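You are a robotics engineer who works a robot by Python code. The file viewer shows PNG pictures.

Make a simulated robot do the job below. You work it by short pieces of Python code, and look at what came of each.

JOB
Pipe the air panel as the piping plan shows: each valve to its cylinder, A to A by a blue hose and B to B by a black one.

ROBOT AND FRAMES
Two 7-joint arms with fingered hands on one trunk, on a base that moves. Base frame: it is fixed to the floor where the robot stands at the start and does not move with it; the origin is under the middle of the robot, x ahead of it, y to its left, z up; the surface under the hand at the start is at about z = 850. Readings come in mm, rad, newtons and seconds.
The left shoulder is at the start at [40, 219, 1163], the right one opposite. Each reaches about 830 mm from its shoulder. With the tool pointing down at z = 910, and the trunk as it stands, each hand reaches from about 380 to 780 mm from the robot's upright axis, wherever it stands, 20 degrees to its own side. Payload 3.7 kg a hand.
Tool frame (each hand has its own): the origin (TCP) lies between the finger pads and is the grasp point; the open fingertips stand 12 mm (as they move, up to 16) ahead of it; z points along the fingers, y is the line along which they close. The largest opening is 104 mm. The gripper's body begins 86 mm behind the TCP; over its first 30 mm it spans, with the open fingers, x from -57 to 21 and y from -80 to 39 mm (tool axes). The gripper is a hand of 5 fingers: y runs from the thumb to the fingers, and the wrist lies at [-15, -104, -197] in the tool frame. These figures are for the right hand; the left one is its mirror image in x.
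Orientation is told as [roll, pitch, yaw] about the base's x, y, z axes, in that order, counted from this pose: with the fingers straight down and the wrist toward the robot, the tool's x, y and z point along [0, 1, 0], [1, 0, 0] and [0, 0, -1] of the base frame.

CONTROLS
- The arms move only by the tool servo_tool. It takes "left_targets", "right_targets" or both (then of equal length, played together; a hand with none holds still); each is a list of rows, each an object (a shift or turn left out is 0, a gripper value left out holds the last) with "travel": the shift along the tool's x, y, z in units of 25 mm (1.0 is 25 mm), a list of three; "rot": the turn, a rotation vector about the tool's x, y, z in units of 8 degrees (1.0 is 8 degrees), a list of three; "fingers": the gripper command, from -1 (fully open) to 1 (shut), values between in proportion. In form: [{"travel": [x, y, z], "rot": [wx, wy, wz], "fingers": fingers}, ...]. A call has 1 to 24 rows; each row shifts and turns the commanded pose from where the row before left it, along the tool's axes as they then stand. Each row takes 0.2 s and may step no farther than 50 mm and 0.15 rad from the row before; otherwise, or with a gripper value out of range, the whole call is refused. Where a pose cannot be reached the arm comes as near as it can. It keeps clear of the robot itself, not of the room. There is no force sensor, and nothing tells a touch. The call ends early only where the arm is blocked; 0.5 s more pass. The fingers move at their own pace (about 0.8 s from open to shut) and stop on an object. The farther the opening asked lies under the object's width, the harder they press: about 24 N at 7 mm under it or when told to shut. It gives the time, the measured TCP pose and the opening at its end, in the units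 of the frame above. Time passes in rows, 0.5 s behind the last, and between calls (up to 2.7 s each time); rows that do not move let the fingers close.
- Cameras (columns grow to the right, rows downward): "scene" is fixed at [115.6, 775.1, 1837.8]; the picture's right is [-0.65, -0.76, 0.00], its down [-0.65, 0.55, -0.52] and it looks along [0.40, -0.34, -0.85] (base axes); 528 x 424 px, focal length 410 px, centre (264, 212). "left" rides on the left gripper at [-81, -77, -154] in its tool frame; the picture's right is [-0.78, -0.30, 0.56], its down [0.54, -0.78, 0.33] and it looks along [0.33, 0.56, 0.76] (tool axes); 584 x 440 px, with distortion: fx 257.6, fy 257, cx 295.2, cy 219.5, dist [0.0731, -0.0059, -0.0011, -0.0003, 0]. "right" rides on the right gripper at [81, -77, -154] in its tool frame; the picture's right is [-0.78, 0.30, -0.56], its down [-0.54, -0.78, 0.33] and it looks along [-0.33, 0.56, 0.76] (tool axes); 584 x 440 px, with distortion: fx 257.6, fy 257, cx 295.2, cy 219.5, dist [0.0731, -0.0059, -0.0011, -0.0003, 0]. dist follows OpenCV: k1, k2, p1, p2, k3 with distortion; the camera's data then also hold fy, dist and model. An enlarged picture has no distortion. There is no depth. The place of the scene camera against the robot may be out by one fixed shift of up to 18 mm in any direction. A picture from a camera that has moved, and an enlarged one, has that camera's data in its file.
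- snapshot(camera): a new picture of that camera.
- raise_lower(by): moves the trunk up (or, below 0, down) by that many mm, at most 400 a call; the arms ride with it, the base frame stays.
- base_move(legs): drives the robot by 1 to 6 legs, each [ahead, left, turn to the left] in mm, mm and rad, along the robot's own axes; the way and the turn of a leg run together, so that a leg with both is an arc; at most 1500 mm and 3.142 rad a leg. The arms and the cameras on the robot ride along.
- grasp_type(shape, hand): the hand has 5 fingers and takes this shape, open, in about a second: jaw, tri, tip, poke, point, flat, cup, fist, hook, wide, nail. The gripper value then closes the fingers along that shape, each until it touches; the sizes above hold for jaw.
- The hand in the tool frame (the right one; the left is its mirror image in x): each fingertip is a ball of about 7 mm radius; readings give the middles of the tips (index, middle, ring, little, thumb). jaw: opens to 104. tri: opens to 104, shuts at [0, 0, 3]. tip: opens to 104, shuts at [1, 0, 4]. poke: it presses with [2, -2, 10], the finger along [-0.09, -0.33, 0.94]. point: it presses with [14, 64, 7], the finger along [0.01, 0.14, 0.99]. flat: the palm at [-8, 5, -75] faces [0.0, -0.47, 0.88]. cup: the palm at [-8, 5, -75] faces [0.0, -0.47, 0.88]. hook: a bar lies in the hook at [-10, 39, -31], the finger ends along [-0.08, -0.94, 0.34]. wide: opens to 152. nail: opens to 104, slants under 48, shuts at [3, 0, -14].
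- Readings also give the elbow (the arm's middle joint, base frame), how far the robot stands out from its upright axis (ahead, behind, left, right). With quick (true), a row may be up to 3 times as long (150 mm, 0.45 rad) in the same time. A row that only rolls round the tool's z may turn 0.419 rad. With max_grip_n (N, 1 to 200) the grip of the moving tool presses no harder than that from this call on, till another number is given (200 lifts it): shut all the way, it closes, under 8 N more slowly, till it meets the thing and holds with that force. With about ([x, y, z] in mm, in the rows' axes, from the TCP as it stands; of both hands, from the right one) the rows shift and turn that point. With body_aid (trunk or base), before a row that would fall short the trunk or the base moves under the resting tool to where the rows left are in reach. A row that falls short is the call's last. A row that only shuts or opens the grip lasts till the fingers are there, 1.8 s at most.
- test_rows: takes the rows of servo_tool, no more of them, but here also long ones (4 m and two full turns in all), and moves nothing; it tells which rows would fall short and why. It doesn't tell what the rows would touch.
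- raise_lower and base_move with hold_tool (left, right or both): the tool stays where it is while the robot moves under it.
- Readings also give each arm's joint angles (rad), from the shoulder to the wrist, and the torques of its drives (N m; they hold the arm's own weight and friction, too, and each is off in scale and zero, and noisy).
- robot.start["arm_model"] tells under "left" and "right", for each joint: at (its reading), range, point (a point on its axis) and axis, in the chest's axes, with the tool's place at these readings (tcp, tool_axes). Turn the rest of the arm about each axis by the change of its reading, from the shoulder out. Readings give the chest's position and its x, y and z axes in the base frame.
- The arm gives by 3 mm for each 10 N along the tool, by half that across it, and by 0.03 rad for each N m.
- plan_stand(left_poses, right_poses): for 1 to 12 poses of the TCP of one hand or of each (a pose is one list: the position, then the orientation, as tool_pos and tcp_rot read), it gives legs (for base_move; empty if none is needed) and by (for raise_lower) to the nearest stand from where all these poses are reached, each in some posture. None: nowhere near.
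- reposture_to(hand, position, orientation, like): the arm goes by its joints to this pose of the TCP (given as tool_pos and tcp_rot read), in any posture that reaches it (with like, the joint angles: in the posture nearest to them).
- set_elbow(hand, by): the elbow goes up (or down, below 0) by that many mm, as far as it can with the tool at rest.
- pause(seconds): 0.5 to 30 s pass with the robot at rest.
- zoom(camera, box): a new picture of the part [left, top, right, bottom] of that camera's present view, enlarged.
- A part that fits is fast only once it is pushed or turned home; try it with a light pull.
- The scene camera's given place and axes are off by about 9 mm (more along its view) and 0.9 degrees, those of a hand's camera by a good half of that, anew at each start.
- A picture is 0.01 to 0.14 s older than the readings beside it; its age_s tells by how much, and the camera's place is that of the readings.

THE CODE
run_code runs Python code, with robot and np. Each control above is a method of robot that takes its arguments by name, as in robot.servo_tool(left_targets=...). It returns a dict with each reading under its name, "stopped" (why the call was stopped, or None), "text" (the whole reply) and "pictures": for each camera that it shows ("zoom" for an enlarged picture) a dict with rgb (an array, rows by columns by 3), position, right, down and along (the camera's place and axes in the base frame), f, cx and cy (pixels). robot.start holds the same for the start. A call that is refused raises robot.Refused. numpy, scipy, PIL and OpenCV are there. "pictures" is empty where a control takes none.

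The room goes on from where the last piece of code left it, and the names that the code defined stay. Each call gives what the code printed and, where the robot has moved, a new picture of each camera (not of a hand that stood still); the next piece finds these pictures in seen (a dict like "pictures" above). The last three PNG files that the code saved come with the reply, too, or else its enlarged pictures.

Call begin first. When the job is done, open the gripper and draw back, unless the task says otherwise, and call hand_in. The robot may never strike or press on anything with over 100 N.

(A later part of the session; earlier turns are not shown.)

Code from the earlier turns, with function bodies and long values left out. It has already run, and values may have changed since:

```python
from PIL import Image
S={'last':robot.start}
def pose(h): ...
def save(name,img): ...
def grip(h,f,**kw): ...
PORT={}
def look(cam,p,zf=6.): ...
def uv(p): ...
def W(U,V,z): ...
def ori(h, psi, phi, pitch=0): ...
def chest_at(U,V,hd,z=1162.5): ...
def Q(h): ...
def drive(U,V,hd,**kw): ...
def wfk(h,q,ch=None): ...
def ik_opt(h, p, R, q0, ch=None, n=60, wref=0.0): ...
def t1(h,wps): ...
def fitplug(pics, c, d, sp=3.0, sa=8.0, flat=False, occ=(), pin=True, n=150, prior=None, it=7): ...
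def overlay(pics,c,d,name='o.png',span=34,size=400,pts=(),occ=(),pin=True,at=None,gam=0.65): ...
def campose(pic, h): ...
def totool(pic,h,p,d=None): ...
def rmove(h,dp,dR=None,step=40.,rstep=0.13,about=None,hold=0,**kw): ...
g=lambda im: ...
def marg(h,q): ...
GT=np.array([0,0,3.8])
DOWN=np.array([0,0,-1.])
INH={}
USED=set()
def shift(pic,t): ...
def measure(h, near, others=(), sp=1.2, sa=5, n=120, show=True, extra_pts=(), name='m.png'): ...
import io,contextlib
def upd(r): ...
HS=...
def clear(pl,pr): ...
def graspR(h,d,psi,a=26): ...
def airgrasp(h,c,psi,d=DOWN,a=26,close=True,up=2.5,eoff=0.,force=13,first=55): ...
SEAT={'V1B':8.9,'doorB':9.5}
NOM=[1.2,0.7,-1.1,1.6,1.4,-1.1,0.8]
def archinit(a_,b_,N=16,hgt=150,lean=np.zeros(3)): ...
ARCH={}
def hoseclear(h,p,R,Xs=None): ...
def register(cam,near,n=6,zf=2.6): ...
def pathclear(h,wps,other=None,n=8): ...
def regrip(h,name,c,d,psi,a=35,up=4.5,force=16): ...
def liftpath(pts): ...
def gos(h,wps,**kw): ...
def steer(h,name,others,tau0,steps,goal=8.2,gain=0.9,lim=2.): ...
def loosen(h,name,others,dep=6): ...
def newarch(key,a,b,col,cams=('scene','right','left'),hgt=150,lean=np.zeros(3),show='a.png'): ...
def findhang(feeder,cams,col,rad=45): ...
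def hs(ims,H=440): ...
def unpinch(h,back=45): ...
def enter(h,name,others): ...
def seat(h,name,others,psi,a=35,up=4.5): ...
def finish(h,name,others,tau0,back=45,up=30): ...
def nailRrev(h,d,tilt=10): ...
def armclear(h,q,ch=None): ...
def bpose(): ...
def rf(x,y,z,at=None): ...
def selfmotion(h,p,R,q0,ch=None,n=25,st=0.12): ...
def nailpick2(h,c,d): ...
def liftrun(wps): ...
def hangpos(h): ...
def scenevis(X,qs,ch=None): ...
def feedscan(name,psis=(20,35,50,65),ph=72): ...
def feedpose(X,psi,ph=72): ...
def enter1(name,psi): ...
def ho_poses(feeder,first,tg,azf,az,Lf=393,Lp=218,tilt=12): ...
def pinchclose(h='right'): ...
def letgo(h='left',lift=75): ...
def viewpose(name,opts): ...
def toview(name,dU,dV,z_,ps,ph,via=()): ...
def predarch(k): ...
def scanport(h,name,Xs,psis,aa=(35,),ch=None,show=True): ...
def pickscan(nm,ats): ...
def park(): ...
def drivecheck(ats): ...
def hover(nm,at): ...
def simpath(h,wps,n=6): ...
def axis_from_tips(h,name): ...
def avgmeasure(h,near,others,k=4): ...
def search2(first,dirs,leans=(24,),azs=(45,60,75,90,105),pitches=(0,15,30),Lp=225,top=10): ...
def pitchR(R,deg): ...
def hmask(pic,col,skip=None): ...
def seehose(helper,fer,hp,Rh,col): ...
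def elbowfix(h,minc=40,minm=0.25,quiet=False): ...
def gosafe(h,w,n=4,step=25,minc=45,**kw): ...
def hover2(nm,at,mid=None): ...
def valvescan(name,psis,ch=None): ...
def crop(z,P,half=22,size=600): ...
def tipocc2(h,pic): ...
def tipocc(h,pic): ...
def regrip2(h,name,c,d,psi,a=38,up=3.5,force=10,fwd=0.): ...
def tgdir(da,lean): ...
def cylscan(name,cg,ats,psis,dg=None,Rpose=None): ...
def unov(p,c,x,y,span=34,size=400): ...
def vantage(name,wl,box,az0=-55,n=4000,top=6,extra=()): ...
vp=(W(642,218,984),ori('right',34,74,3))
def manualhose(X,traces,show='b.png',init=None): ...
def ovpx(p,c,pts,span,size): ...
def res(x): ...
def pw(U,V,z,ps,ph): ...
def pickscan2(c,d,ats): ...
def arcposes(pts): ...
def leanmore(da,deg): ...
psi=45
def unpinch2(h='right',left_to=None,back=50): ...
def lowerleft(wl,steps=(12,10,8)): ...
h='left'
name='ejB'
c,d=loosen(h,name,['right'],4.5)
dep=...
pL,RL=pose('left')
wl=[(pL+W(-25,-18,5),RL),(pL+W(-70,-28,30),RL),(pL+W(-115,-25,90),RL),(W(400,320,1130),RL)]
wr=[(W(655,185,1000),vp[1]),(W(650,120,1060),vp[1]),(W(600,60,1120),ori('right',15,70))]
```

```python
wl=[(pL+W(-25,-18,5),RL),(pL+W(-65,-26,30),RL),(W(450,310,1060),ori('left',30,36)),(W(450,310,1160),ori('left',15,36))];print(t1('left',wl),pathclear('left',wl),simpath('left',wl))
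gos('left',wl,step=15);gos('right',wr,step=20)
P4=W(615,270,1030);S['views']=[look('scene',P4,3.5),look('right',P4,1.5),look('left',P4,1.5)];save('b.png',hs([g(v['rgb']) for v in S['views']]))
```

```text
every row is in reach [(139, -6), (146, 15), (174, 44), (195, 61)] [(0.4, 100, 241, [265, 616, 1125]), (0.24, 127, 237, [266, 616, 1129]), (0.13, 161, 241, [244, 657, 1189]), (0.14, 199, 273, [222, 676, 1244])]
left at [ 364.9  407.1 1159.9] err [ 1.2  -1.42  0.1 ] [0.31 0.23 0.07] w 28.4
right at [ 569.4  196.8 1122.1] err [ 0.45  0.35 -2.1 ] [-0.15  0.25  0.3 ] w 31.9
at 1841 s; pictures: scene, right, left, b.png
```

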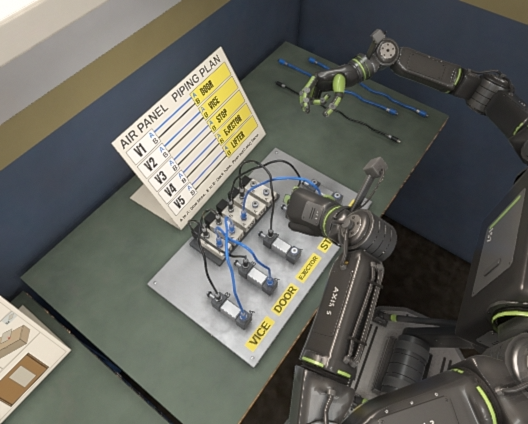

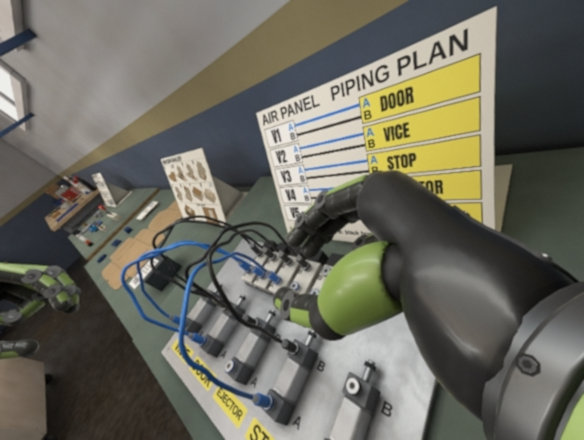

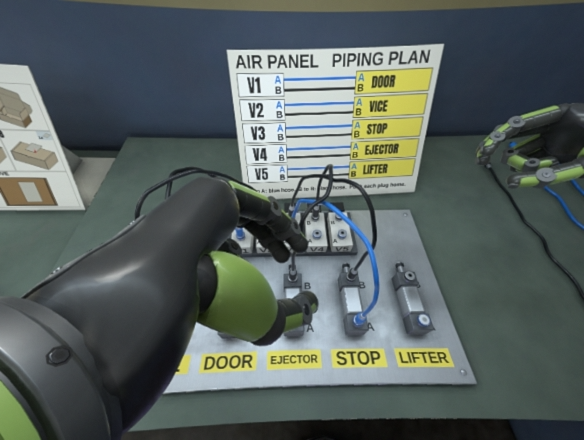

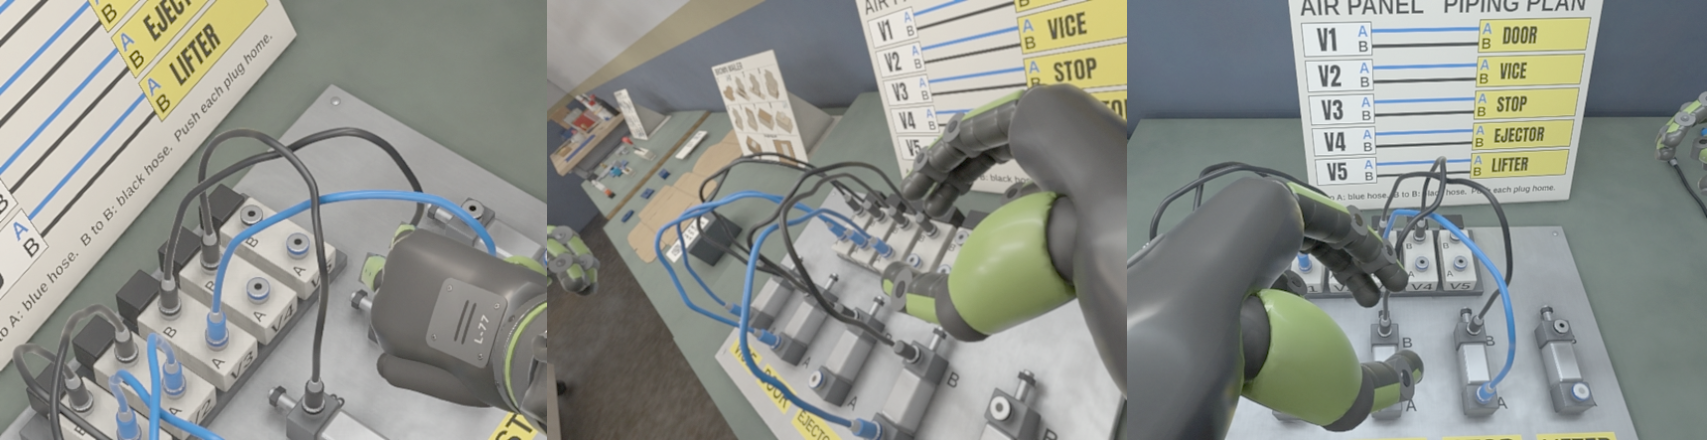

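```python
def archtrace(key,a,b,traces,hgt=160):
    A,B=PORT[a]+[0,0,33],PORT[b]+[0,0,33];init=ARCH[key][1:-1] if key in ARCH else archinit(A,B,hgt=hgt)
    ARCH[key]=manualhose(np.array([A,B]),traces,init=init,show='b_%s.png'%key)
archtrace('4B','V4B','ejB',[[(210,234),(203,205),(202,170),(210,143),(230,132),(255,133),(285,148),(305,172),(317,205),(322,250),(324,300),(320,345),(316,383)],
  [(905,195),(880,177),(850,166),(825,167),(795,177),(772,196)],
  [(1421,222),(1431,200),(1442,172),(1441,158),(1437,180),(1427,203),(1408,228),(1386,290),(1385,313)]])
archtrace('3B','V3B','stopB',[[(168,278),(169,245),(177,210),(200,185),(235,167),(270,160),(300,145),(330,134),(360,134),(390,150),(410,175),(421,195)],
  [(880,187),(850,174),(820,178),(797,195),(786,225),(793,260),(815,297),(850,322),(890,343)],
  [(1395,200),(1410,185),(1440,177),(1470,180),(1495,200),(1506,235),(1508,270),(1495,298),(1477,318)]])
archtrace('3A','V3A','stopA',[[(218,313),(220,280),(229,245),(255,221),(290,208),(330,200),(375,195),(420,198),(455,210),(482,232),(492,252)],
  [(868,240),(845,217),(820,213),(790,222),(765,240),(750,275),(745,315),(752,355),(780,385),(820,407),(852,422)],
  [(1388,232),(1392,215),(1410,213),(1440,218),(1470,240),(1497,268),(1510,305),(1512,345),(1503,378),(1490,392)]])
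```

```text
[[686, 257, 944], [691, 256, 969], [689, 257, 995], [687, 257, 1020], [683, 244, 1040], [668, 247, 1061], [651, 252, 1080], [630, 257, 1094], [607, 261, 1101], [586, 269, 1091], [570, 284, 1079], [560, 293, 1059], [554, 300, 1035], [551, 304, 1011], [551, 306, 986], [552, 305, 961], [554, 307, 936]] 402.1049914767431
[[686, 307, 944], [692, 293, 966], [692, 280, 989], [681, 274, 1013], [670, 275, 1038], [653, 274, 1059], [633, 267, 1074], [616, 253, 1087], [602, 234, 1096], [582, 218, 1096], [566, 209, 1080], [555, 203, 1059], [548, 197, 1036], [549, 196, 1011], [549, 195, 986], [550, 197, 961], [554, 202, 936]] 411.30247813434363
[[641, 307, 944], [638, 303, 967], [638, 299, 991], [635, 294, 1013], [624, 283, 1033], [608, 275, 1052], [589, 270, 1069], [570, 259, 1082], [550, 244, 1086], [529, 230, 1085], [510, 219, 1075], [494, 212, 1057], [486, 206, 1033], [484, 200, 1009], [483, 196, 983], [479, 193, 959], [479, 202, 936]] 400.0277244178869
at 1841 s; pictures: b_4B.png, b_3B.png, b_3A.png
```

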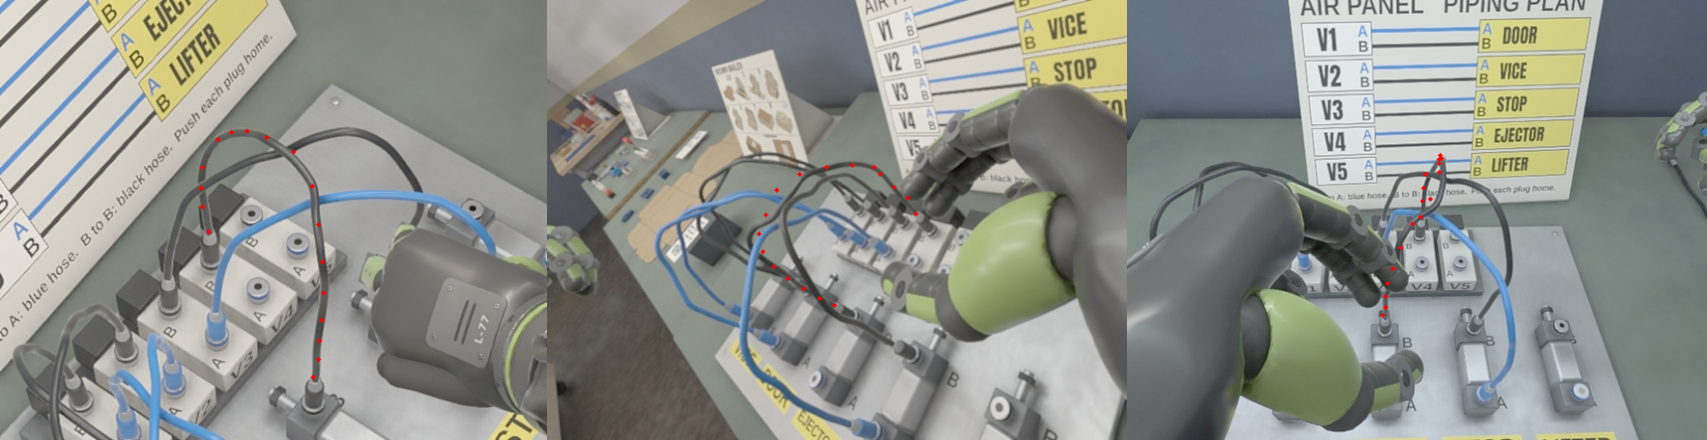

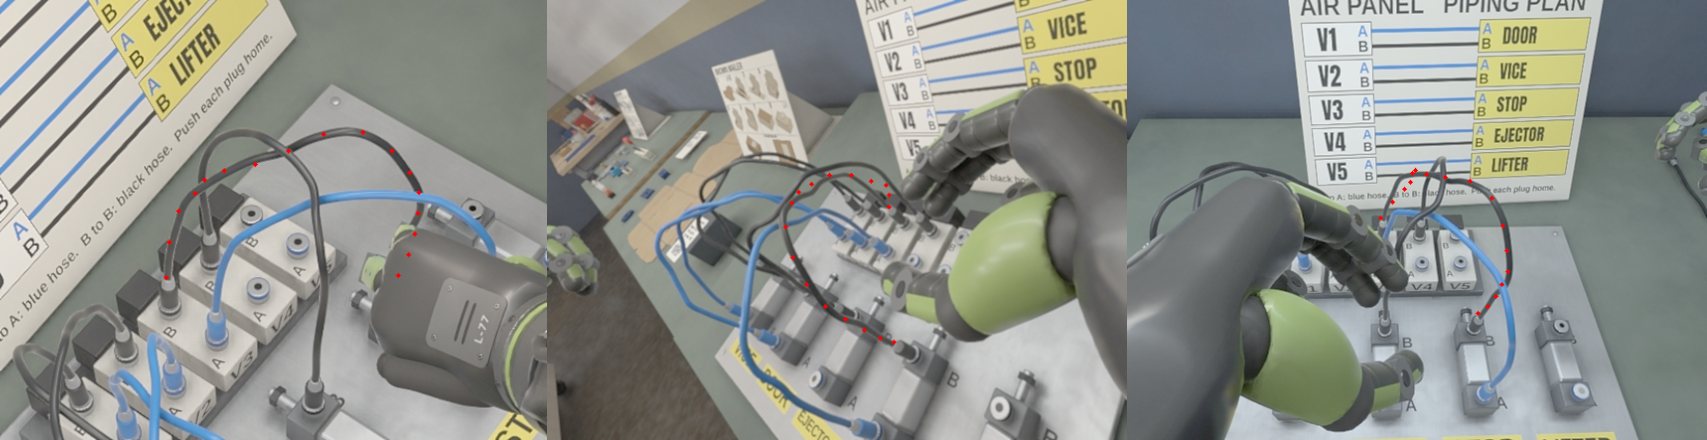

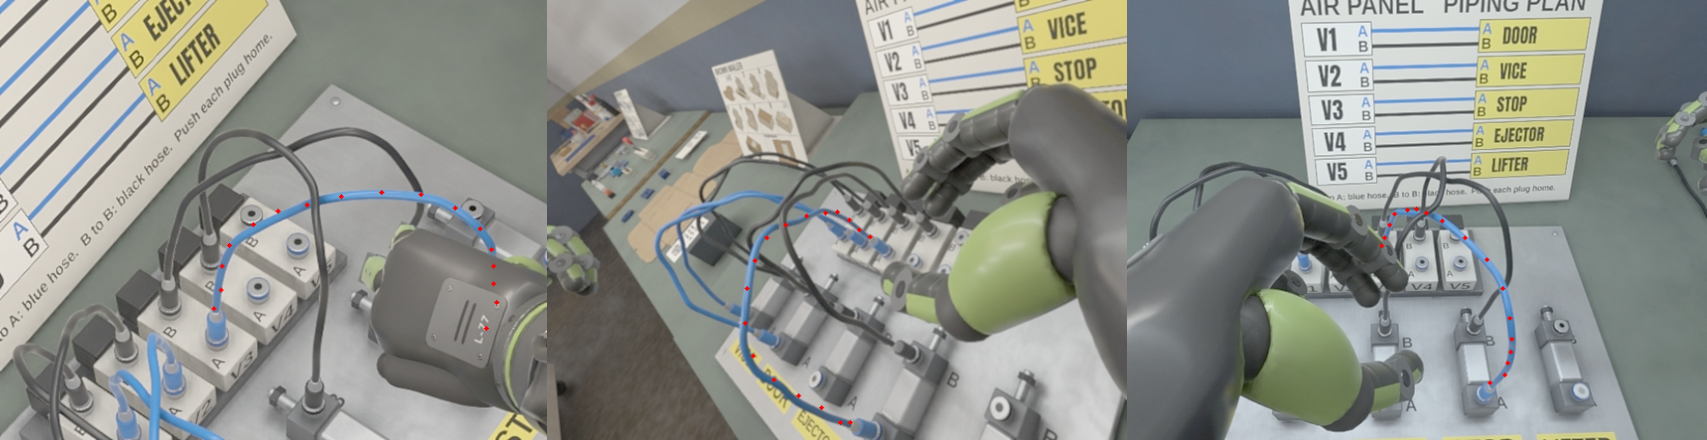

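```python
print(HS)
def dens_all(extra=()):
    Xs=list(ARCH.values())+[predarch(k) for k in extra]
    for k in USED:Xs.append(np.array([PORT[k]+[0,0,5],PORT[k]+[0,0,20],PORT[k]+[0,0,33]]))
    return Xs
def yawscan(h,name,psis,aa=(32,38,46),extra=()):
    Xs=dens_all(extra)
    for psi in psis:
        o=[]
        for a in aa:
            R=graspR(h,DOWN,psi,a);hc=np.min([hoseclear(h,PORT[name]+[0,0,z]-R@GT,R,Xs) for z in (14,30)],axis=0);o.append((a,int(hc.min()),int(hc.argmin())))
        print(name,psi,o)
yawscan('right','V4A',range(-60,61,10))
yawscan('left','ejA',range(15,76,15))
yawscan('right','V5B',range(0,46,15),extra=('4A',))
yawscan('right','V5A',range(-60,61,15),extra=('4A','5B'))
```

```text
[[   0.    0.    0.   16.]
 [   0.   22.  -25.   16.]
 [ -25.   20.  -45.   30.]
 [   0.   30.  -70.   24.]
 [ -25.   10.  -85.   38.]
 [   0.  -35.  -30.   16.]
 [   0.  -52.  -65.   26.]
 [ -15.  -30. -110.   42.]
 [ -15.  -65. -145.   42.]
 [ -15. -104. -197.   58.]
 [  87.  -84. -165.   30.]
 [  45.  -80. -160.   14.]]
V4A -60 [(32, -5, 8), (38, -5, 4), (46, -13, 4)]
V4A -50 [(32, -15, 8), (38, -14, 9), (46, -20, 7)]
V4A -40 [(32, -30, 9), (38, -34, 9), (46, -32, 9)]
V4A -30 [(32, -36, 9), (38, -33, 9), (46, -24, 7)]
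V4A -20 [(32, -40, 8), (38, -30, 8), (46, -17, 8)]
V4A -10 [(32, -22, 8), (38, -13, 8), (46, -3, 10)]
V4A 0 [(32, -8, 11), (38, -4, 10), (46, -4, 10)]
V4A 10 [(32, -3, 10), (38, -8, 10), (46, 3, 10)]
V4A 20 [(32, -9, 10), (38, -4, 10), (46, 1, 1)]
V4A 30 [(32, -8, 3), (38, -3, 3), (46, -3, 1)]
V4A 40 [(32, -17, 3), (38, -11, 3), (46, -6, 2)]
V4A 50 [(32, -25, 3), (38, -19, 3), (46, -14, 2)]
V4A 60 [(32, -28, 2), (38, -25, 2), (46, -21, 2)]
ejA 15 [(32, 4, 4), (38, -3, 4), (46, -11, 4)]
ejA 30 [(32, 13, 4), (38, 8, 4), (46, 5, 4)]
ejA 45 [(32, 28, 4), (38, 26, 4), (46, 25, 4)]
ejA 60 [(32, 39, 2), (38, 39, 2), (46, 38, 2)]
ejA 75 [(32, 40, 10), (38, 51, 3), (46, 52, 2)]
V5B 0 [(32, 5, 10), (38, 20, 10), (46, 34, 0)]
V5B 15 [(32, 25, 10), (38, 33, 0), (46, 34, 0)]
V5B 30 [(32, 33, 0), (38, 33, 0), (46, 33, 0)]
V5B 45 [(32, 30, 1), (38, 33, 0), (46, 33, 0)]
V5A -60 [(32, -30, 7), (38, -37, 7), (46, -36, 7)]
V5A -45 [(32, -27, 9), (38, -23, 9), (46, -12, 7)]
V5A -30 [(32, -7, 8), (38, -3, 6), (46, -7, 7)]
V5A -15 [(32, -16, 8), (38, -22, 8), (46, -28, 8)]
V5A 0 [(32, -42, 8), (38, -35, 8), (46, -25, 8)]
V5A 15 [(32, -17, 8), (38, -6, 8), (46, -4, 10)]
V5A 30 [(32, -11, 3), (38, -5, 10), (46, -4, 10)]
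V5A 45 [(32, -18, 3), (38, -12, 2), (46, -9, 2)]
V5A 60 [(32, -24, 2), (38, -21, 2), (46, -18, 2)]
at 1841 s; pictures: none, as the robot has not moved
```

```python
park()
pickscan('b2',[(25,104,-45),(35,104,-45),(25,104,-52),(10,104,-45),(35,104,-55)])
pickscan('b3',[(25,104,-45),(25,104,-55),(10,104,-50)])
drivecheck([(30,150,-17),(25,104,-45),(25,104,-55)])
```

```text
[(262, 140), (232, 211)]
[(206, 99), (206, 157)]
left relax [ 1.79  0.87 -1.09  1.54  1.83 -1.57  0.14] -> [ 2.01  0.92 -1.41  1.53  1.98 -1.43  0.1 ] aim [ 2.02  0.92 -1.44  1.52  1.99 -1.41  0.08] dz 35
[ 1.09  0.79 -0.1   2.07  1.36 -1.72  1.34] [550.0, 295.0, 528.0, 519.0]
(25, 104, -45) [(0.25, 155, 1035), (0.32, 140, 1037), (0.39, 127, 1043), (0.49, 107, 1063), (0.56, 103, 1091), (0.58, 112, 1123), (0.56, 132, 1156), (0.35, 156, 1183), (0.12, 174, 1201)] [429, 53, 1091]
(35, 104, -45) [(0.25, 149, 1029), (0.32, 133, 1031), (0.42, 113, 1041), (0.52, 97, 1065), (0.58, 96, 1096), (0.59, 109, 1131), (0.56, 134, 1166), (0.27, 158, 1193)] [444, 55, 1096]
(25, 104, -52) [(0.35, 151, 1007), (0.44, 132, 1009), (0.52, 114, 1016), (0.6, 99, 1027), (0.72, 84, 1057), (0.79, 87, 1094), (0.8, 106, 1135), (0.57, 136, 1175), (0.23, 166, 1209)] [448, 60, 1066]
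(10, 104, -45) [(0.27, 164, 1046), (0.33, 151, 1048), (0.38, 138, 1053), (0.46, 124, 1066), (0.53, 115, 1089), (0.56, 121, 1117), (0.56, 135, 1146), (0.44, 155, 1170), (0.19, 174, 1188)] [412, 47, 1096]
(35, 104, -55) [(0.36, 152, 993), (0.26, 171, 995), (0.17, 188, 1002), (0.67, 87, 1018), (0.8, 73, 1051), (0.87, 79, 1092), (0.89, 101, 1135), (0.57, 132, 1178), (0.22, 166, 1217)] [468, 63, 1061]
(25, 104, -45) [(0.12, 188, 1038), (0.25, 165, 1046), (0.35, 148, 1065), (0.4, 145, 1094), (0.41, 155, 1127), (0.38, 173, 1160), (0.25, 194, 1188)] [399, 13, 1102]
(25, 104, -55) [(0.24, 188, 999), (0.15, 203, 1002), (0.46, 146, 1010), (0.59, 125, 1037), (0.68, 121, 1074), (0.71, 136, 1117), (0.66, 159, 1162), (0.32, 189, 1204)] [429, 20, 1064]
(10, 104, -50) [(0.2, 196, 1022), (0.12, 211, 1024), (0.41, 154, 1039), (0.51, 140, 1066), (0.56, 142, 1100), (0.56, 158, 1139), (0.48, 181, 1176), (0.16, 207, 1206)] [401, 17, 1082]
(30, 150, -17) [('left', [548.0, 204.0, 1274.0], 'minV', 161, 'arm', 201, 'hand', 164), ('right', [394.0, -168.0, 1291.0], 'minV', -427, 'arm', 520, 'hand', 438)]
(25, 104, -45) [('left', [507.0, -92.0, 1274.0], 'minV', -145, 'arm', 163, 'hand', 331), ('right', [197.0, -348.0, 1291.0], 'minV', -465, 'arm', 613, 'hand', 656)]
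(25, 104, -55) [('left', [466.0, -172.0, 1274.0], 'minV', -227, 'arm', 160, 'hand', 399), ('right', [116.0, -371.0, 1291.0], 'minV', -452, 'arm', 629, 'hand', 713)]
at 1848 s; pictures: scene, right, left
```

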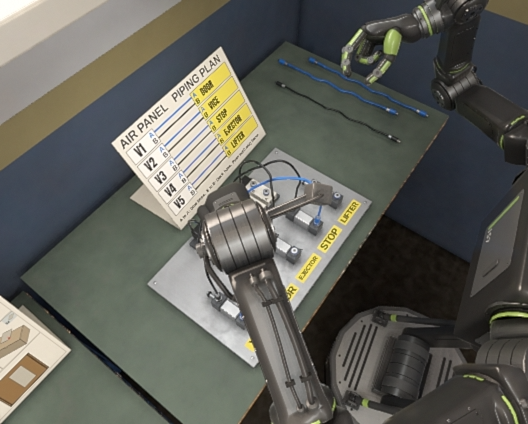

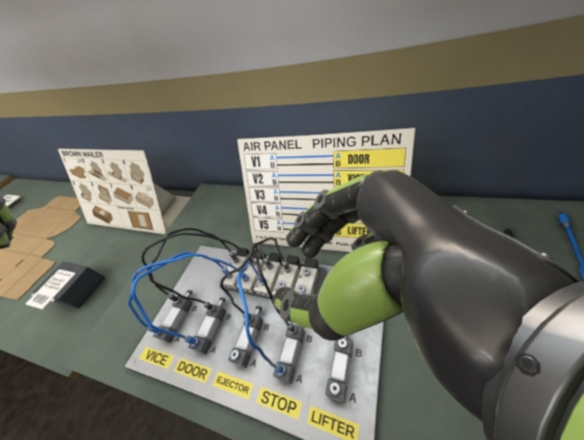

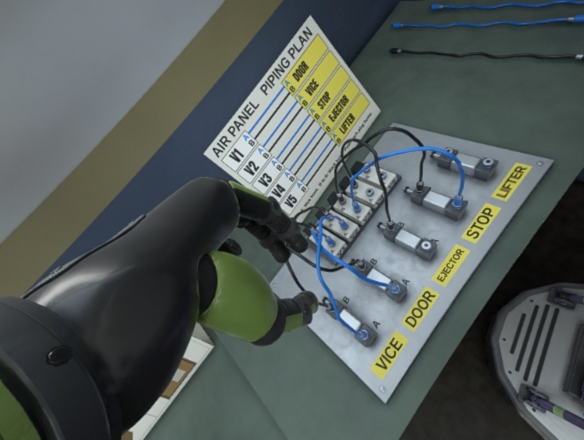

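```python
c,d=hover2('b2',(26,106,-48),mid=(30,150,-20))
U,V=uv(c)[:2].round()
wps=liftpath([(U+15,V,1000,-88,15),(U+35,V,1130,-80,38),(U+50,V+3,1220,-66,54),(U+55,V+12,1320,-48,65),(U+50,V+60,1420,-30,72)])
print(t1('left',wps),simpath('left',wps))
```

```text
base [ 25.34 141.17] -19.9 None
base [ 28.31 108.29] -47.6 None
every row is in reach [(216, 346), (212, 371)]
[ 523. -318. 1150.] [ 1.8   0.39 -1.56  1.08  1.62 -1.11  0.15] ([176, 206], [488, 73, 1295])
[ 519. -332.  901.] [ 1.43  0.32 -1.76  1.06  1.32 -0.67  0.1 ] ([121, 140], [480, 53, 1178])
[ 516.52 -330.01  855.5 ] [-1.   -0.03  0.  ] [0.52]
left hand would fall short: row 2, 3 (row 2: joint 4 at its end (1 is at the shoulder); short by 34.0 mm and 0.105 rad; another posture of the arm reaches the last pose; with body_aid the robot looks for a place from which the row [(0.67, 120, 445, [478, 46, 1195]), (-1.0, 142, 465, [451, 11, 1249]), (-1.0, 187, 510, [452, 17, 1279]), (-1.0, 198, 510, [449, 30, 1321]), (-1.0, 215, 496, [435, 53, 1381])]
at 1864 s; pictures: scene, right, left, o.png
```

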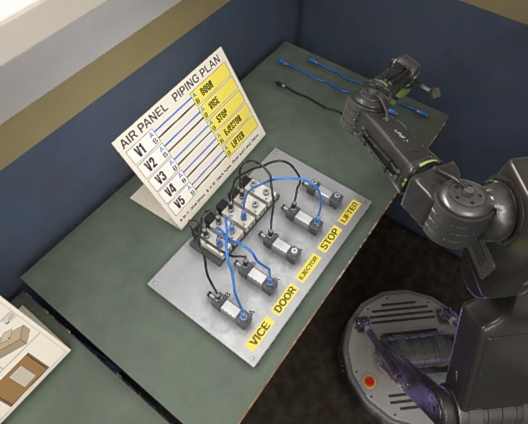

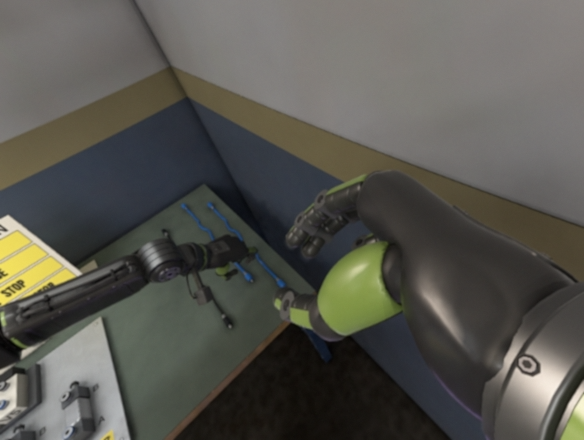

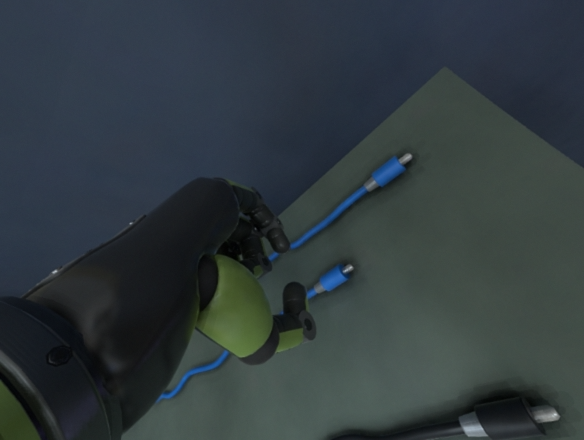

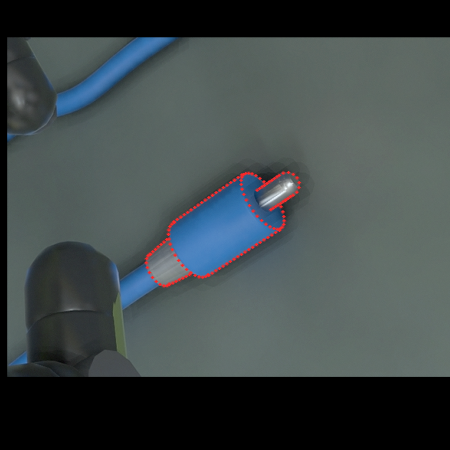

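```python
for pts in ([(U,V,1000,-85,12),(U-25,V+3,1130,-72,32),(U-30,V+6,1220,-55,50),(U-25,V+12,1320,-42,62),(U+5,V+70,1420,-28,72)],
            [(U+10,V,1000,-82,12),(U,V+3,1130,-62,32),(U,V+6,1220,-45,50),(U,V+12,1320,-32,62),(U+20,V+70,1420,-22,72)]):
    wps=liftpath(pts);print(t1('left',wps)[:100],simpath('left',wps))
```

```text
every row is in reach [(0.74, 120, 437, [489, 63, 1200]), (0.79, 125, 416, [504, 90, 1242]), (0.89, 127, 418, [519, 135, 1262]), (0.98, 129, 426, [519, 162, 1301]), (0.91, 153, 429, [514, 221, 1334])]
every row is in reach [(0.74, 120, 440, [490, 64, 1201]), (0.8, 124, 425, [510, 104, 1247]), (0.94, 127, 428, [521, 148, 1271]), (1.05, 132, 439, [518, 170, 1310]), (0.91, 158, 441, [514, 219, 1334])]
at 1864 s; pictures: scene
```

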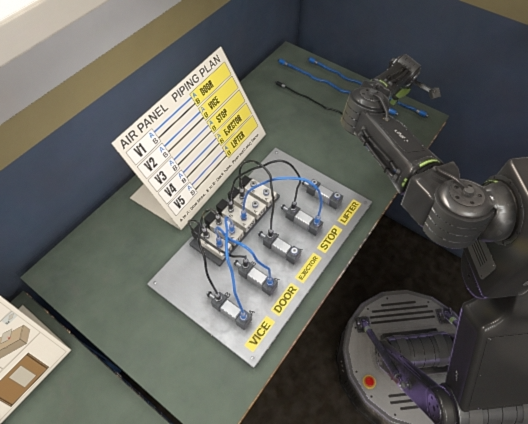

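```python
nailpick2('left',c,d);ims0=np.array(Image.open('t.png'));save('p.png',ims0)
if S['last']['left_grip_width']>6:liftrun(wps)
```

```text
left at [ 583.1 -200.8  870.7] err [0.78 0.55 0.79] [-0.04  0.14  0.07] w 22.9
[ 515.27 -331.71  855.5 ] [-1.   -0.02  0.  ] [0.47] ([118, 136], [475, 50, 1165])
above [-0.58 -0.48 -7.47] 862.8 [0.53]
down at 857.8
w 10.7
w 9.8 [-3.0, 10.5, -14.7] [-1.9, -13.7, -15.4]
[ 526. -331. 1001.] 9.8 [ 1.48  0.37 -1.51  0.92  1.74 -0.9  -0.07] ([128, 146], [490, 63, 1205])
[ 515. -326. 1130.] 9.8 [ 1.66  0.52 -1.5   1.12  1.83 -0.9   0.48] ([133, 148], [511, 107, 1253])
[ 519. -324. 1221.] 9.8 [ 1.74  0.65 -1.5   1.31  1.74 -0.74  1.01] ([135, 147], [521, 148, 1278])
[ 516. -318. 1317.] 9.8 [ 1.93  0.7  -1.56  1.45  1.52 -0.68  1.57] ([162, 178], [517, 173, 1317])
[ 536. -259. 1421.] 9.8 [ 2.1   0.82 -1.54  1.56  1.4  -0.75  1.9 ] ([179, 202], [511, 225, 1345])
at 1880 s; pictures: scene, left, p.png, t.png
```

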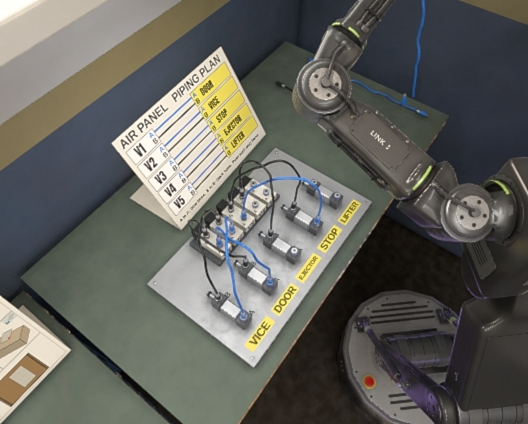

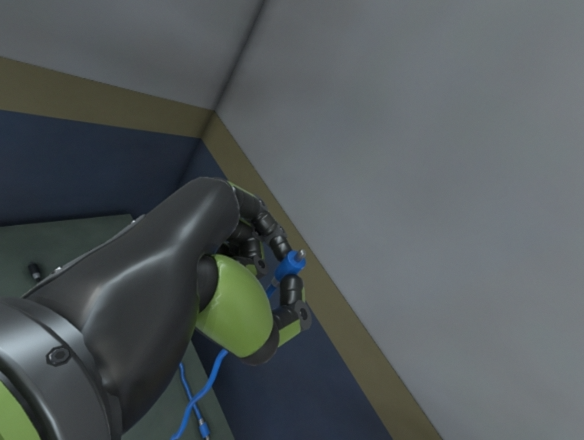

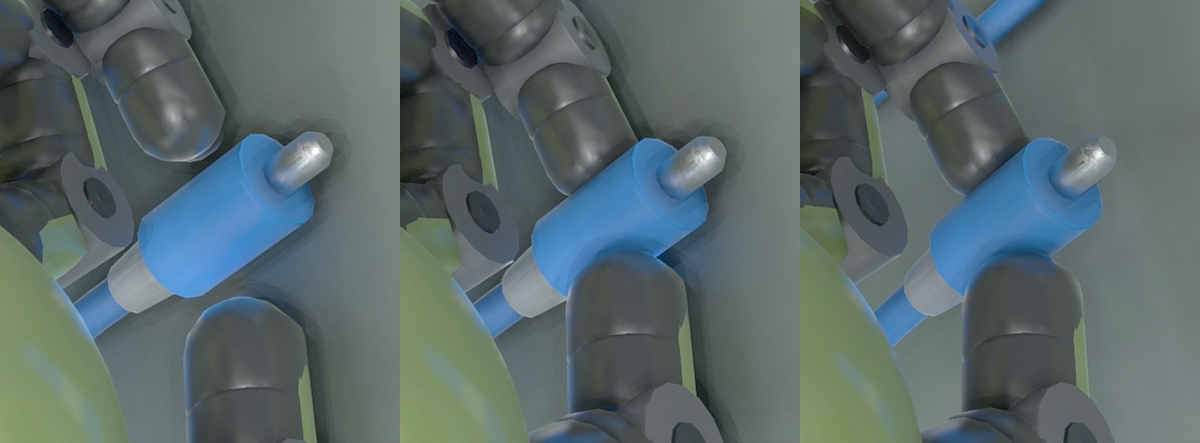

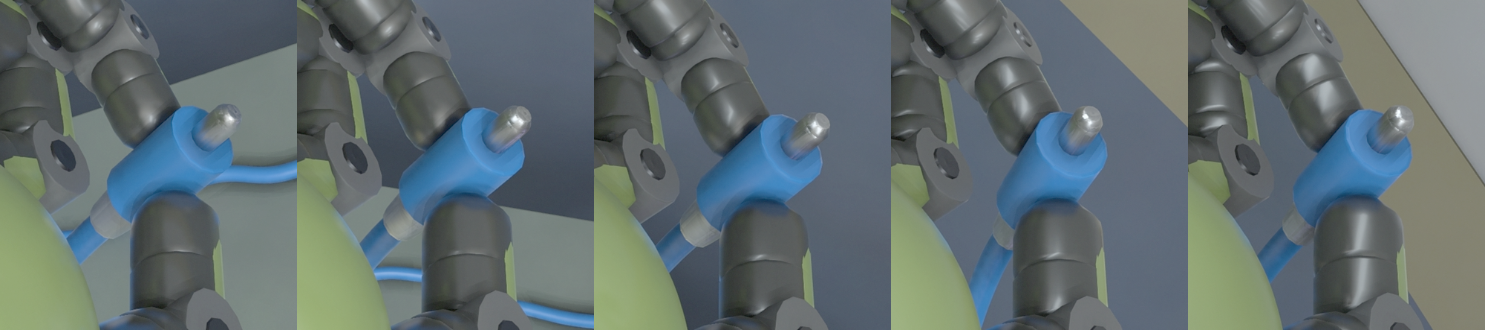

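```python
drivecheck([(28,150,-22)])
drive(28,150,-22);print(uv(pose('left')[0]),S['last']['left_grip_width'])
def valvescan(name,psis,ch=None,off=(-3,-25,62)):
    Xs=dens_all()
    for psi in psis:
        o=[]
        for a,P_ in((46,PORT[name]+W(*off)),(40,PORT[name]+[0,0,18]),(38,PORT[name]+[0,0,14])):
            R=graspR('right',DOWN,psi,a);p=P_-R@GT;q,ok=ik_opt('right',p,R,np.array(NOM),ch);hc=hoseclear('right',p,R,Xs);o.append((int(hc.min()),int(hc.argmin()),round(float(marg('right',q)),2) if ok else None,min(armclear('right',q,ch)[0]),int(wfk('right',q,ch)[2][3][2])))
        print(psi,o)
for at in [(30,200,0),(30,200,10),(10,210,5)]:
    ch=chest_at(*at,1228);print(at);valvescan('V4A',(24,),ch)
    for ps in (35,52):
        wf=feedpose(PORT['V4A']+W(0,-35,62),ps);q0,ok=ik_opt('left',*wf,np.array(NOM),ch)
        qs=sorted(selfmotion('left',*wf,q0,ch),key=lambda q:wfk('left',q,ch)[2][3][2])
        print('  L',ps,[(int(wfk('left',q,ch)[2][3][2]),round(float(marg('left',q)),2),scenevis(PORT['V4A'],{'left':q},ch)) for q in qs[::4]])
```

```text
(28, 150, -22) [('left', [641.0, 40.0, 1425.0], 'minV', 24, 'arm', 202, 'hand', 307), ('right', [364.0, -199.0, 1291.0], 'minV', -434, 'arm', 537, 'hand', 471)]
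base [ 32.   154.08] -22.2 None
[ 645.89   39.68 1420.4 ] 9.8
(30, 200, 0)
24 [(22, 1, 0.69, 109, 1097), (0, 1, 0.61, 69, 1097), (-1, 10, 0.6, 64, 1098)]
  L 35 [(1178, 0.12, 94), (1188, 0.34, 58), (1216, 0.55, 31), (1258, 0.67, 18), (1309, 0.77, 16), (1361, 0.61, 24), (1411, 0.46, 40), (1458, 0.32, 67), (1496, 0.14, 102)]
  L 52 [(1184, 0.13, 94), (1206, 0.33, 54), (1243, 0.37, 33), (1291, 0.45, 25), (1344, 0.48, 25), (1397, 0.32, 34), (1446, 0.18, 58)]
(30, 200, 10)
24 [(22, 1, 0.96, 109, 1085), (0, 1, 0.89, 69, 1084), (-1, 10, 0.89, 64, 1086)]
  L 35 [(1199, 0.13, 79), (1223, 0.33, 55), (1264, 0.49, 42), (1314, 0.61, 40), (1367, 0.66, 47), (1417, 0.53, 65), (1461, 0.39, 91), (1493, 0.16, 121)]
  L 52 [(1217, 0.14, 88), (1252, 0.31, 66), (1300, 0.44, 57), (1352, 0.5, 58), (1404, 0.34, 70), (1451, 0.21, 99)]
(10, 210, 5)
24 [(22, 1, 0.79, 109, 1099), (0, 1, 0.7, 69, 1092), (-1, 10, 0.7, 64, 1093)]
  L 35 [(1195, 0.11, 92), (1211, 0.31, 65), (1245, 0.49, 46), (1290, 0.62, 38), (1341, 0.7, 41), (1392, 0.59, 53), (1438, 0.46, 75), (1477, 0.26, 103)]
  L 52 [(1208, 0.12, 103), (1236, 0.3, 75), (1277, 0.45, 60), (1327, 0.55, 56), (1378, 0.42, 61), (1427, 0.27, 80), (1467, 0.15, 115)]
at 1885 s; pictures: scene, right, left
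```

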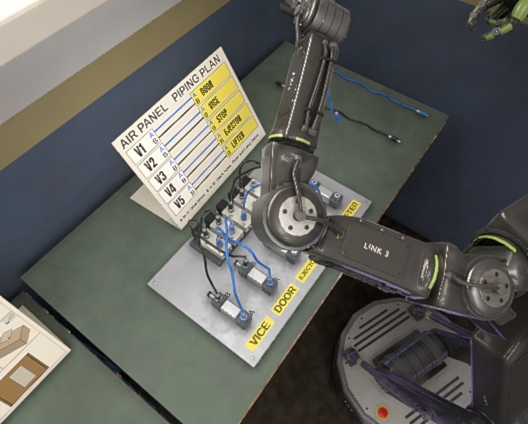

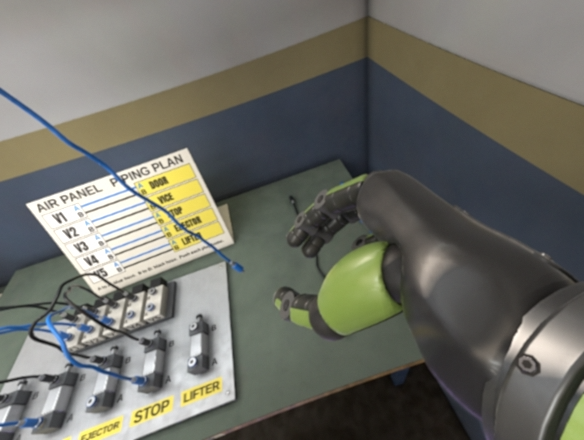

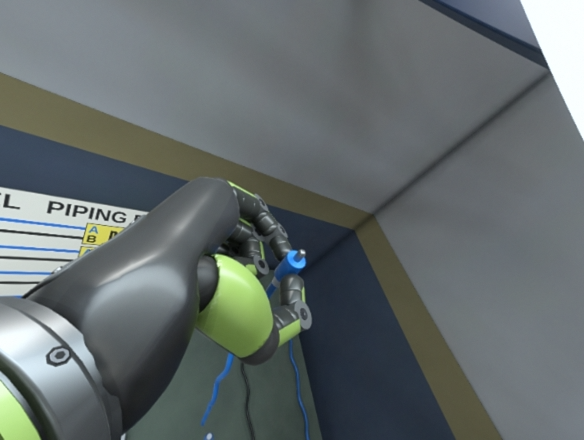

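```python
drive(24,178,-8,hold_tool='left')
w1=feedpose(W(645,130,995),20);print(t1('left',[w1]),simpath('left',[w1]));gos('left',[w1],step=10,rstep=0.04)
drive(15,208,6,hold_tool='left');print(clear(pose('left'),pose('right'))[0])
wf=feedpose(PORT['V4A']+W(2,-48,64),45);print(t1('left',[wf]),simpath('left',[wf]));gos('left',[wf],step=6,rstep=0.03)
upd(robot.set_elbow(hand='left',by=float(1245-S['last']['left_elbow'][2])));upd(robot.pause(seconds=3))
print(Q('left'),armclear('left',Q('left')),S['last']['left_grip_width'])
psi=24;grip('right',0.25)
c0=hangpos('left');Rg=graspR('right',DOWN,psi,46);e=Rg@np.array([np.cos(np.radians(46)),0,np.sin(np.radians(46))])
wr=[(W(600,60,1130),Rg),(c0-e*72-Rg@GT+[0,0,20],Rg)];print(uv(c0),t1('right',wr),pathclear('right',wr),simpath('right',wr))
gos('right',wr,step=25);upd(robot.pause(seconds=2))
c,d=findhang('left',['right','scene'],'blue')
```

```text
base [ 20.67 178.15] -8.0 None
every row is in reach [(0.82, 231, 345, [349, 494, 1378])]
left at [ 608.8  260.1 1432.9] err [-0.39 -1.09 -0.09] [0.05 0.38 0.26] w 9.8
base [ 12.25 205.03] 5.6 None
155
every row is in reach [(0.41, 287, 248, [290, 498, 1402])]
left at [ 595.1  344.1 1412.4] err [-0.57 -2.09  0.63] [-0.06 -0.21 -0.07] w 9.8
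[ 1.57 -0.04 -0.7   1.35  0.29 -1.44  2.  ] ([151, 163], [352, 431, 1246]) 9.8
[645.11 211.22 973.82] every row is in reach [(184, 142), (206, 92)] [(0.37, 313, 176, [325, -158, 1093]), (0.52, 199, 245, [353, -73, 1083])]
right at [623.5 294.6 995.5] err [0.62 0.71 0.96] [ 0.03 -0.34  0.07] w 40.0
[649.79 201.2  980.5 ] [ 0.01 -0.02 -1.  ] [0.49, 0.29] [0.2 0.2] offset [ -10.    4. -431.]
at 1911 s; pictures: scene, right, left, f.png
```

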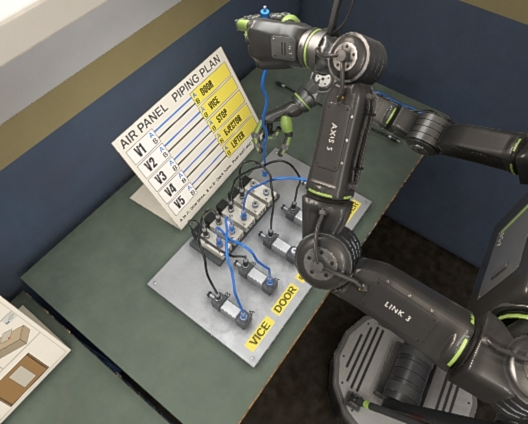

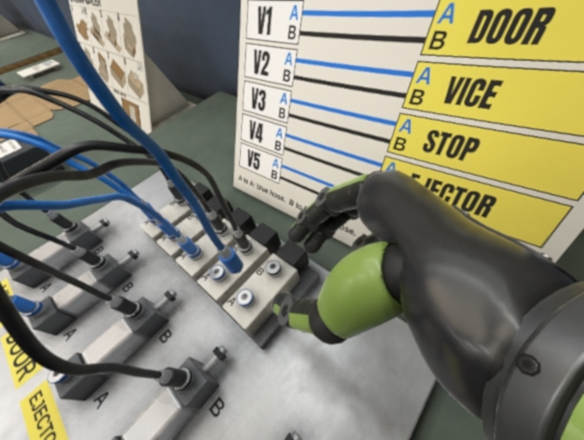

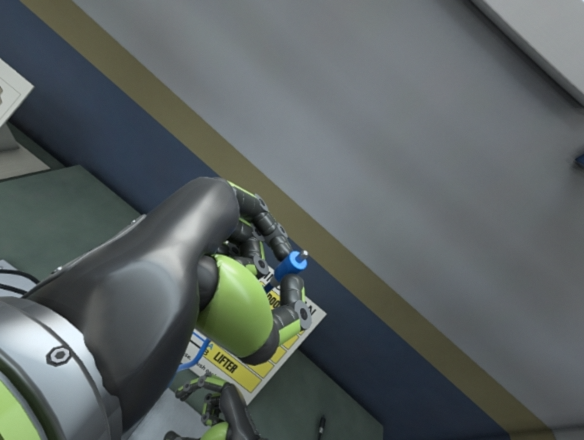

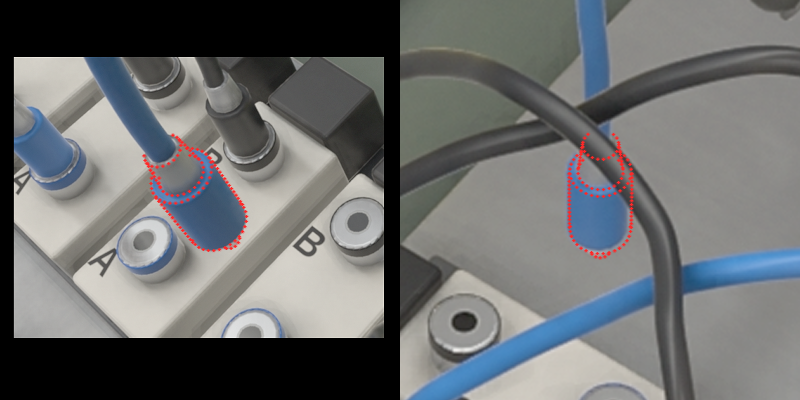

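```python
def check2(h,c,d,near,other='scene',up=2.5,eoff=0.,a=46):
    sg=1 if h=='right' else -1
    with contextlib.redirect_stdout(io.StringIO()):t=register(h,near)
    z=shift(look(h,c,6),t);zs=look(other,c,6);oc=tipocc(h,z)
    c,d,s=fitplug([z,zs],c,d,sp=1.5,sa=3,occ=oc,n=120,it=6);p,R=campose(z,h);e=R@np.array([sg*np.cos(np.radians(a)),0,np.sin(np.radians(a))])
    off=c-d*up+e*eoff-(p+R@GT);print('off e,y,d',np.round([off@e,off@R[:,1],off@d],1),s,'reg',t.round(1));overlay([z,zs],c,d,size=420,span=30,occ=oc,name='c.png');INH[h]=totool(z,h,c,d);return c,d,off
near=PORT['V4A'];name='V4A';h='right'
c=c.copy();airgrasp('right',c,psi,DOWN,a=46,eoff=0,up=2.5,first=40,close=False)
p,R=pose('right');c,d,off=check2('right',p+R@GT-[0,0,2.5],DOWN,near)
```

```text
right at [612.2 312.4 983.6] err [-0.62 -0.32 -0.46] [ 0.5   0.09 -0.27] w 40.0
[649.17 203.48 978.56] [ 0.01 -0.02 -1.  ] [0.5]
[649.85 203.3  978.6 ] [ 0.02 -0.01 -1.  ] [0.5]
off e,y,d [0.9 1.  2.1] [0.46]
off e,y,d [ 0.3 -0.2 -0.9] [0.46]
off e,y,d [-0.7 -1.5 -3.7] [0.44, 0.35] reg [0.7 0.5 0.1]
at 1914 s; pictures: scene, right, o.png, c.png
```

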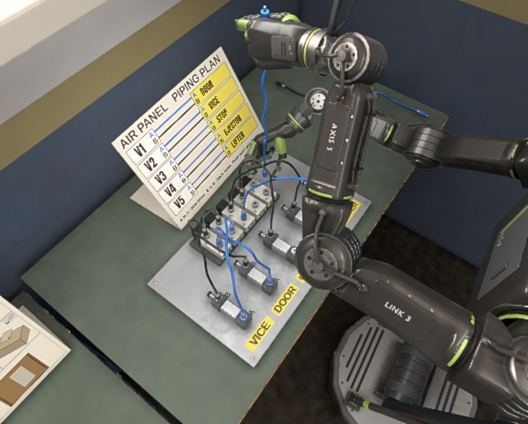

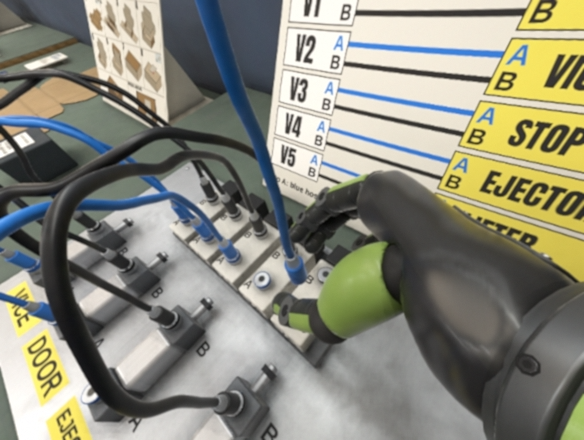

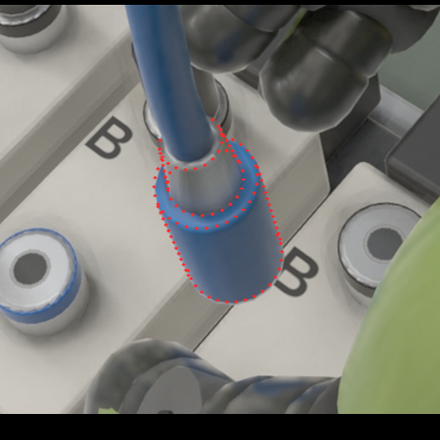

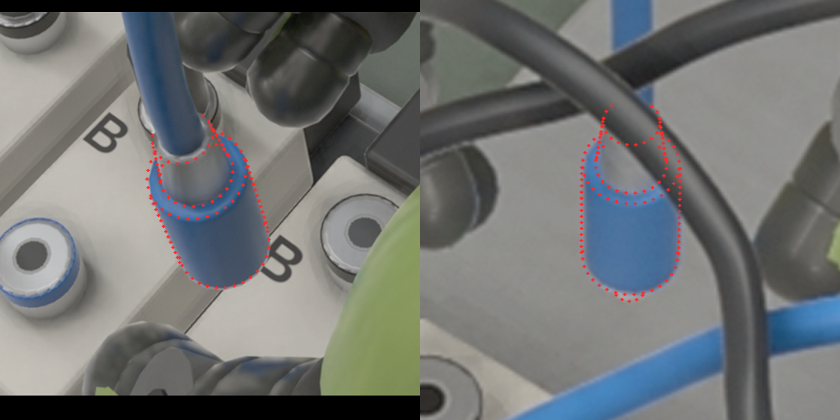

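```python
rmove('right',off,step=4);c,d,off=check2('right',c,d,near)
if np.linalg.norm(off)>1.6:rmove('right',off,step=4);c,d,off=check2('right',c,d,near)
grip(h,1.0,max_grip_n=7.5);upd(robot.pause(seconds=1.5));grip(h,1.0,max_grip_n=10);print(S['last']['right_fingertips'],S['last']['right_grip_width'])
c,d,p,R=measure(h,near,['scene'],sp=1.2,sa=5,n=140)
```

```text
off e,y,d [-0.2 -0.1  0.5] [0.44, 0.36] reg [-0.7 -0.5 -1.2]
[[9.5, 6.8, 4.6], [-8.1, 7.6, 3.9], [-24.9, -4.0, -64.6], [-36.9, -5.5, -70.4], [0.3, -15.8, 3.4]] 7.0
 reg right [-0.67 -0.31 -1.46] ['V4A', 'v4A', 'v5A', 'v3A', 'v3B', 'pejB'] res 0.9
right in hand [-1.95 -3.77  5.34] [-0.65 -0.02  0.76] [0.46, 0.28] w 7.0 | tip-port [  4.59 -54.74  48.95] tilt [-3.6  4.3]
at 1919 s; pictures: scene, right, c.png, m.png
```

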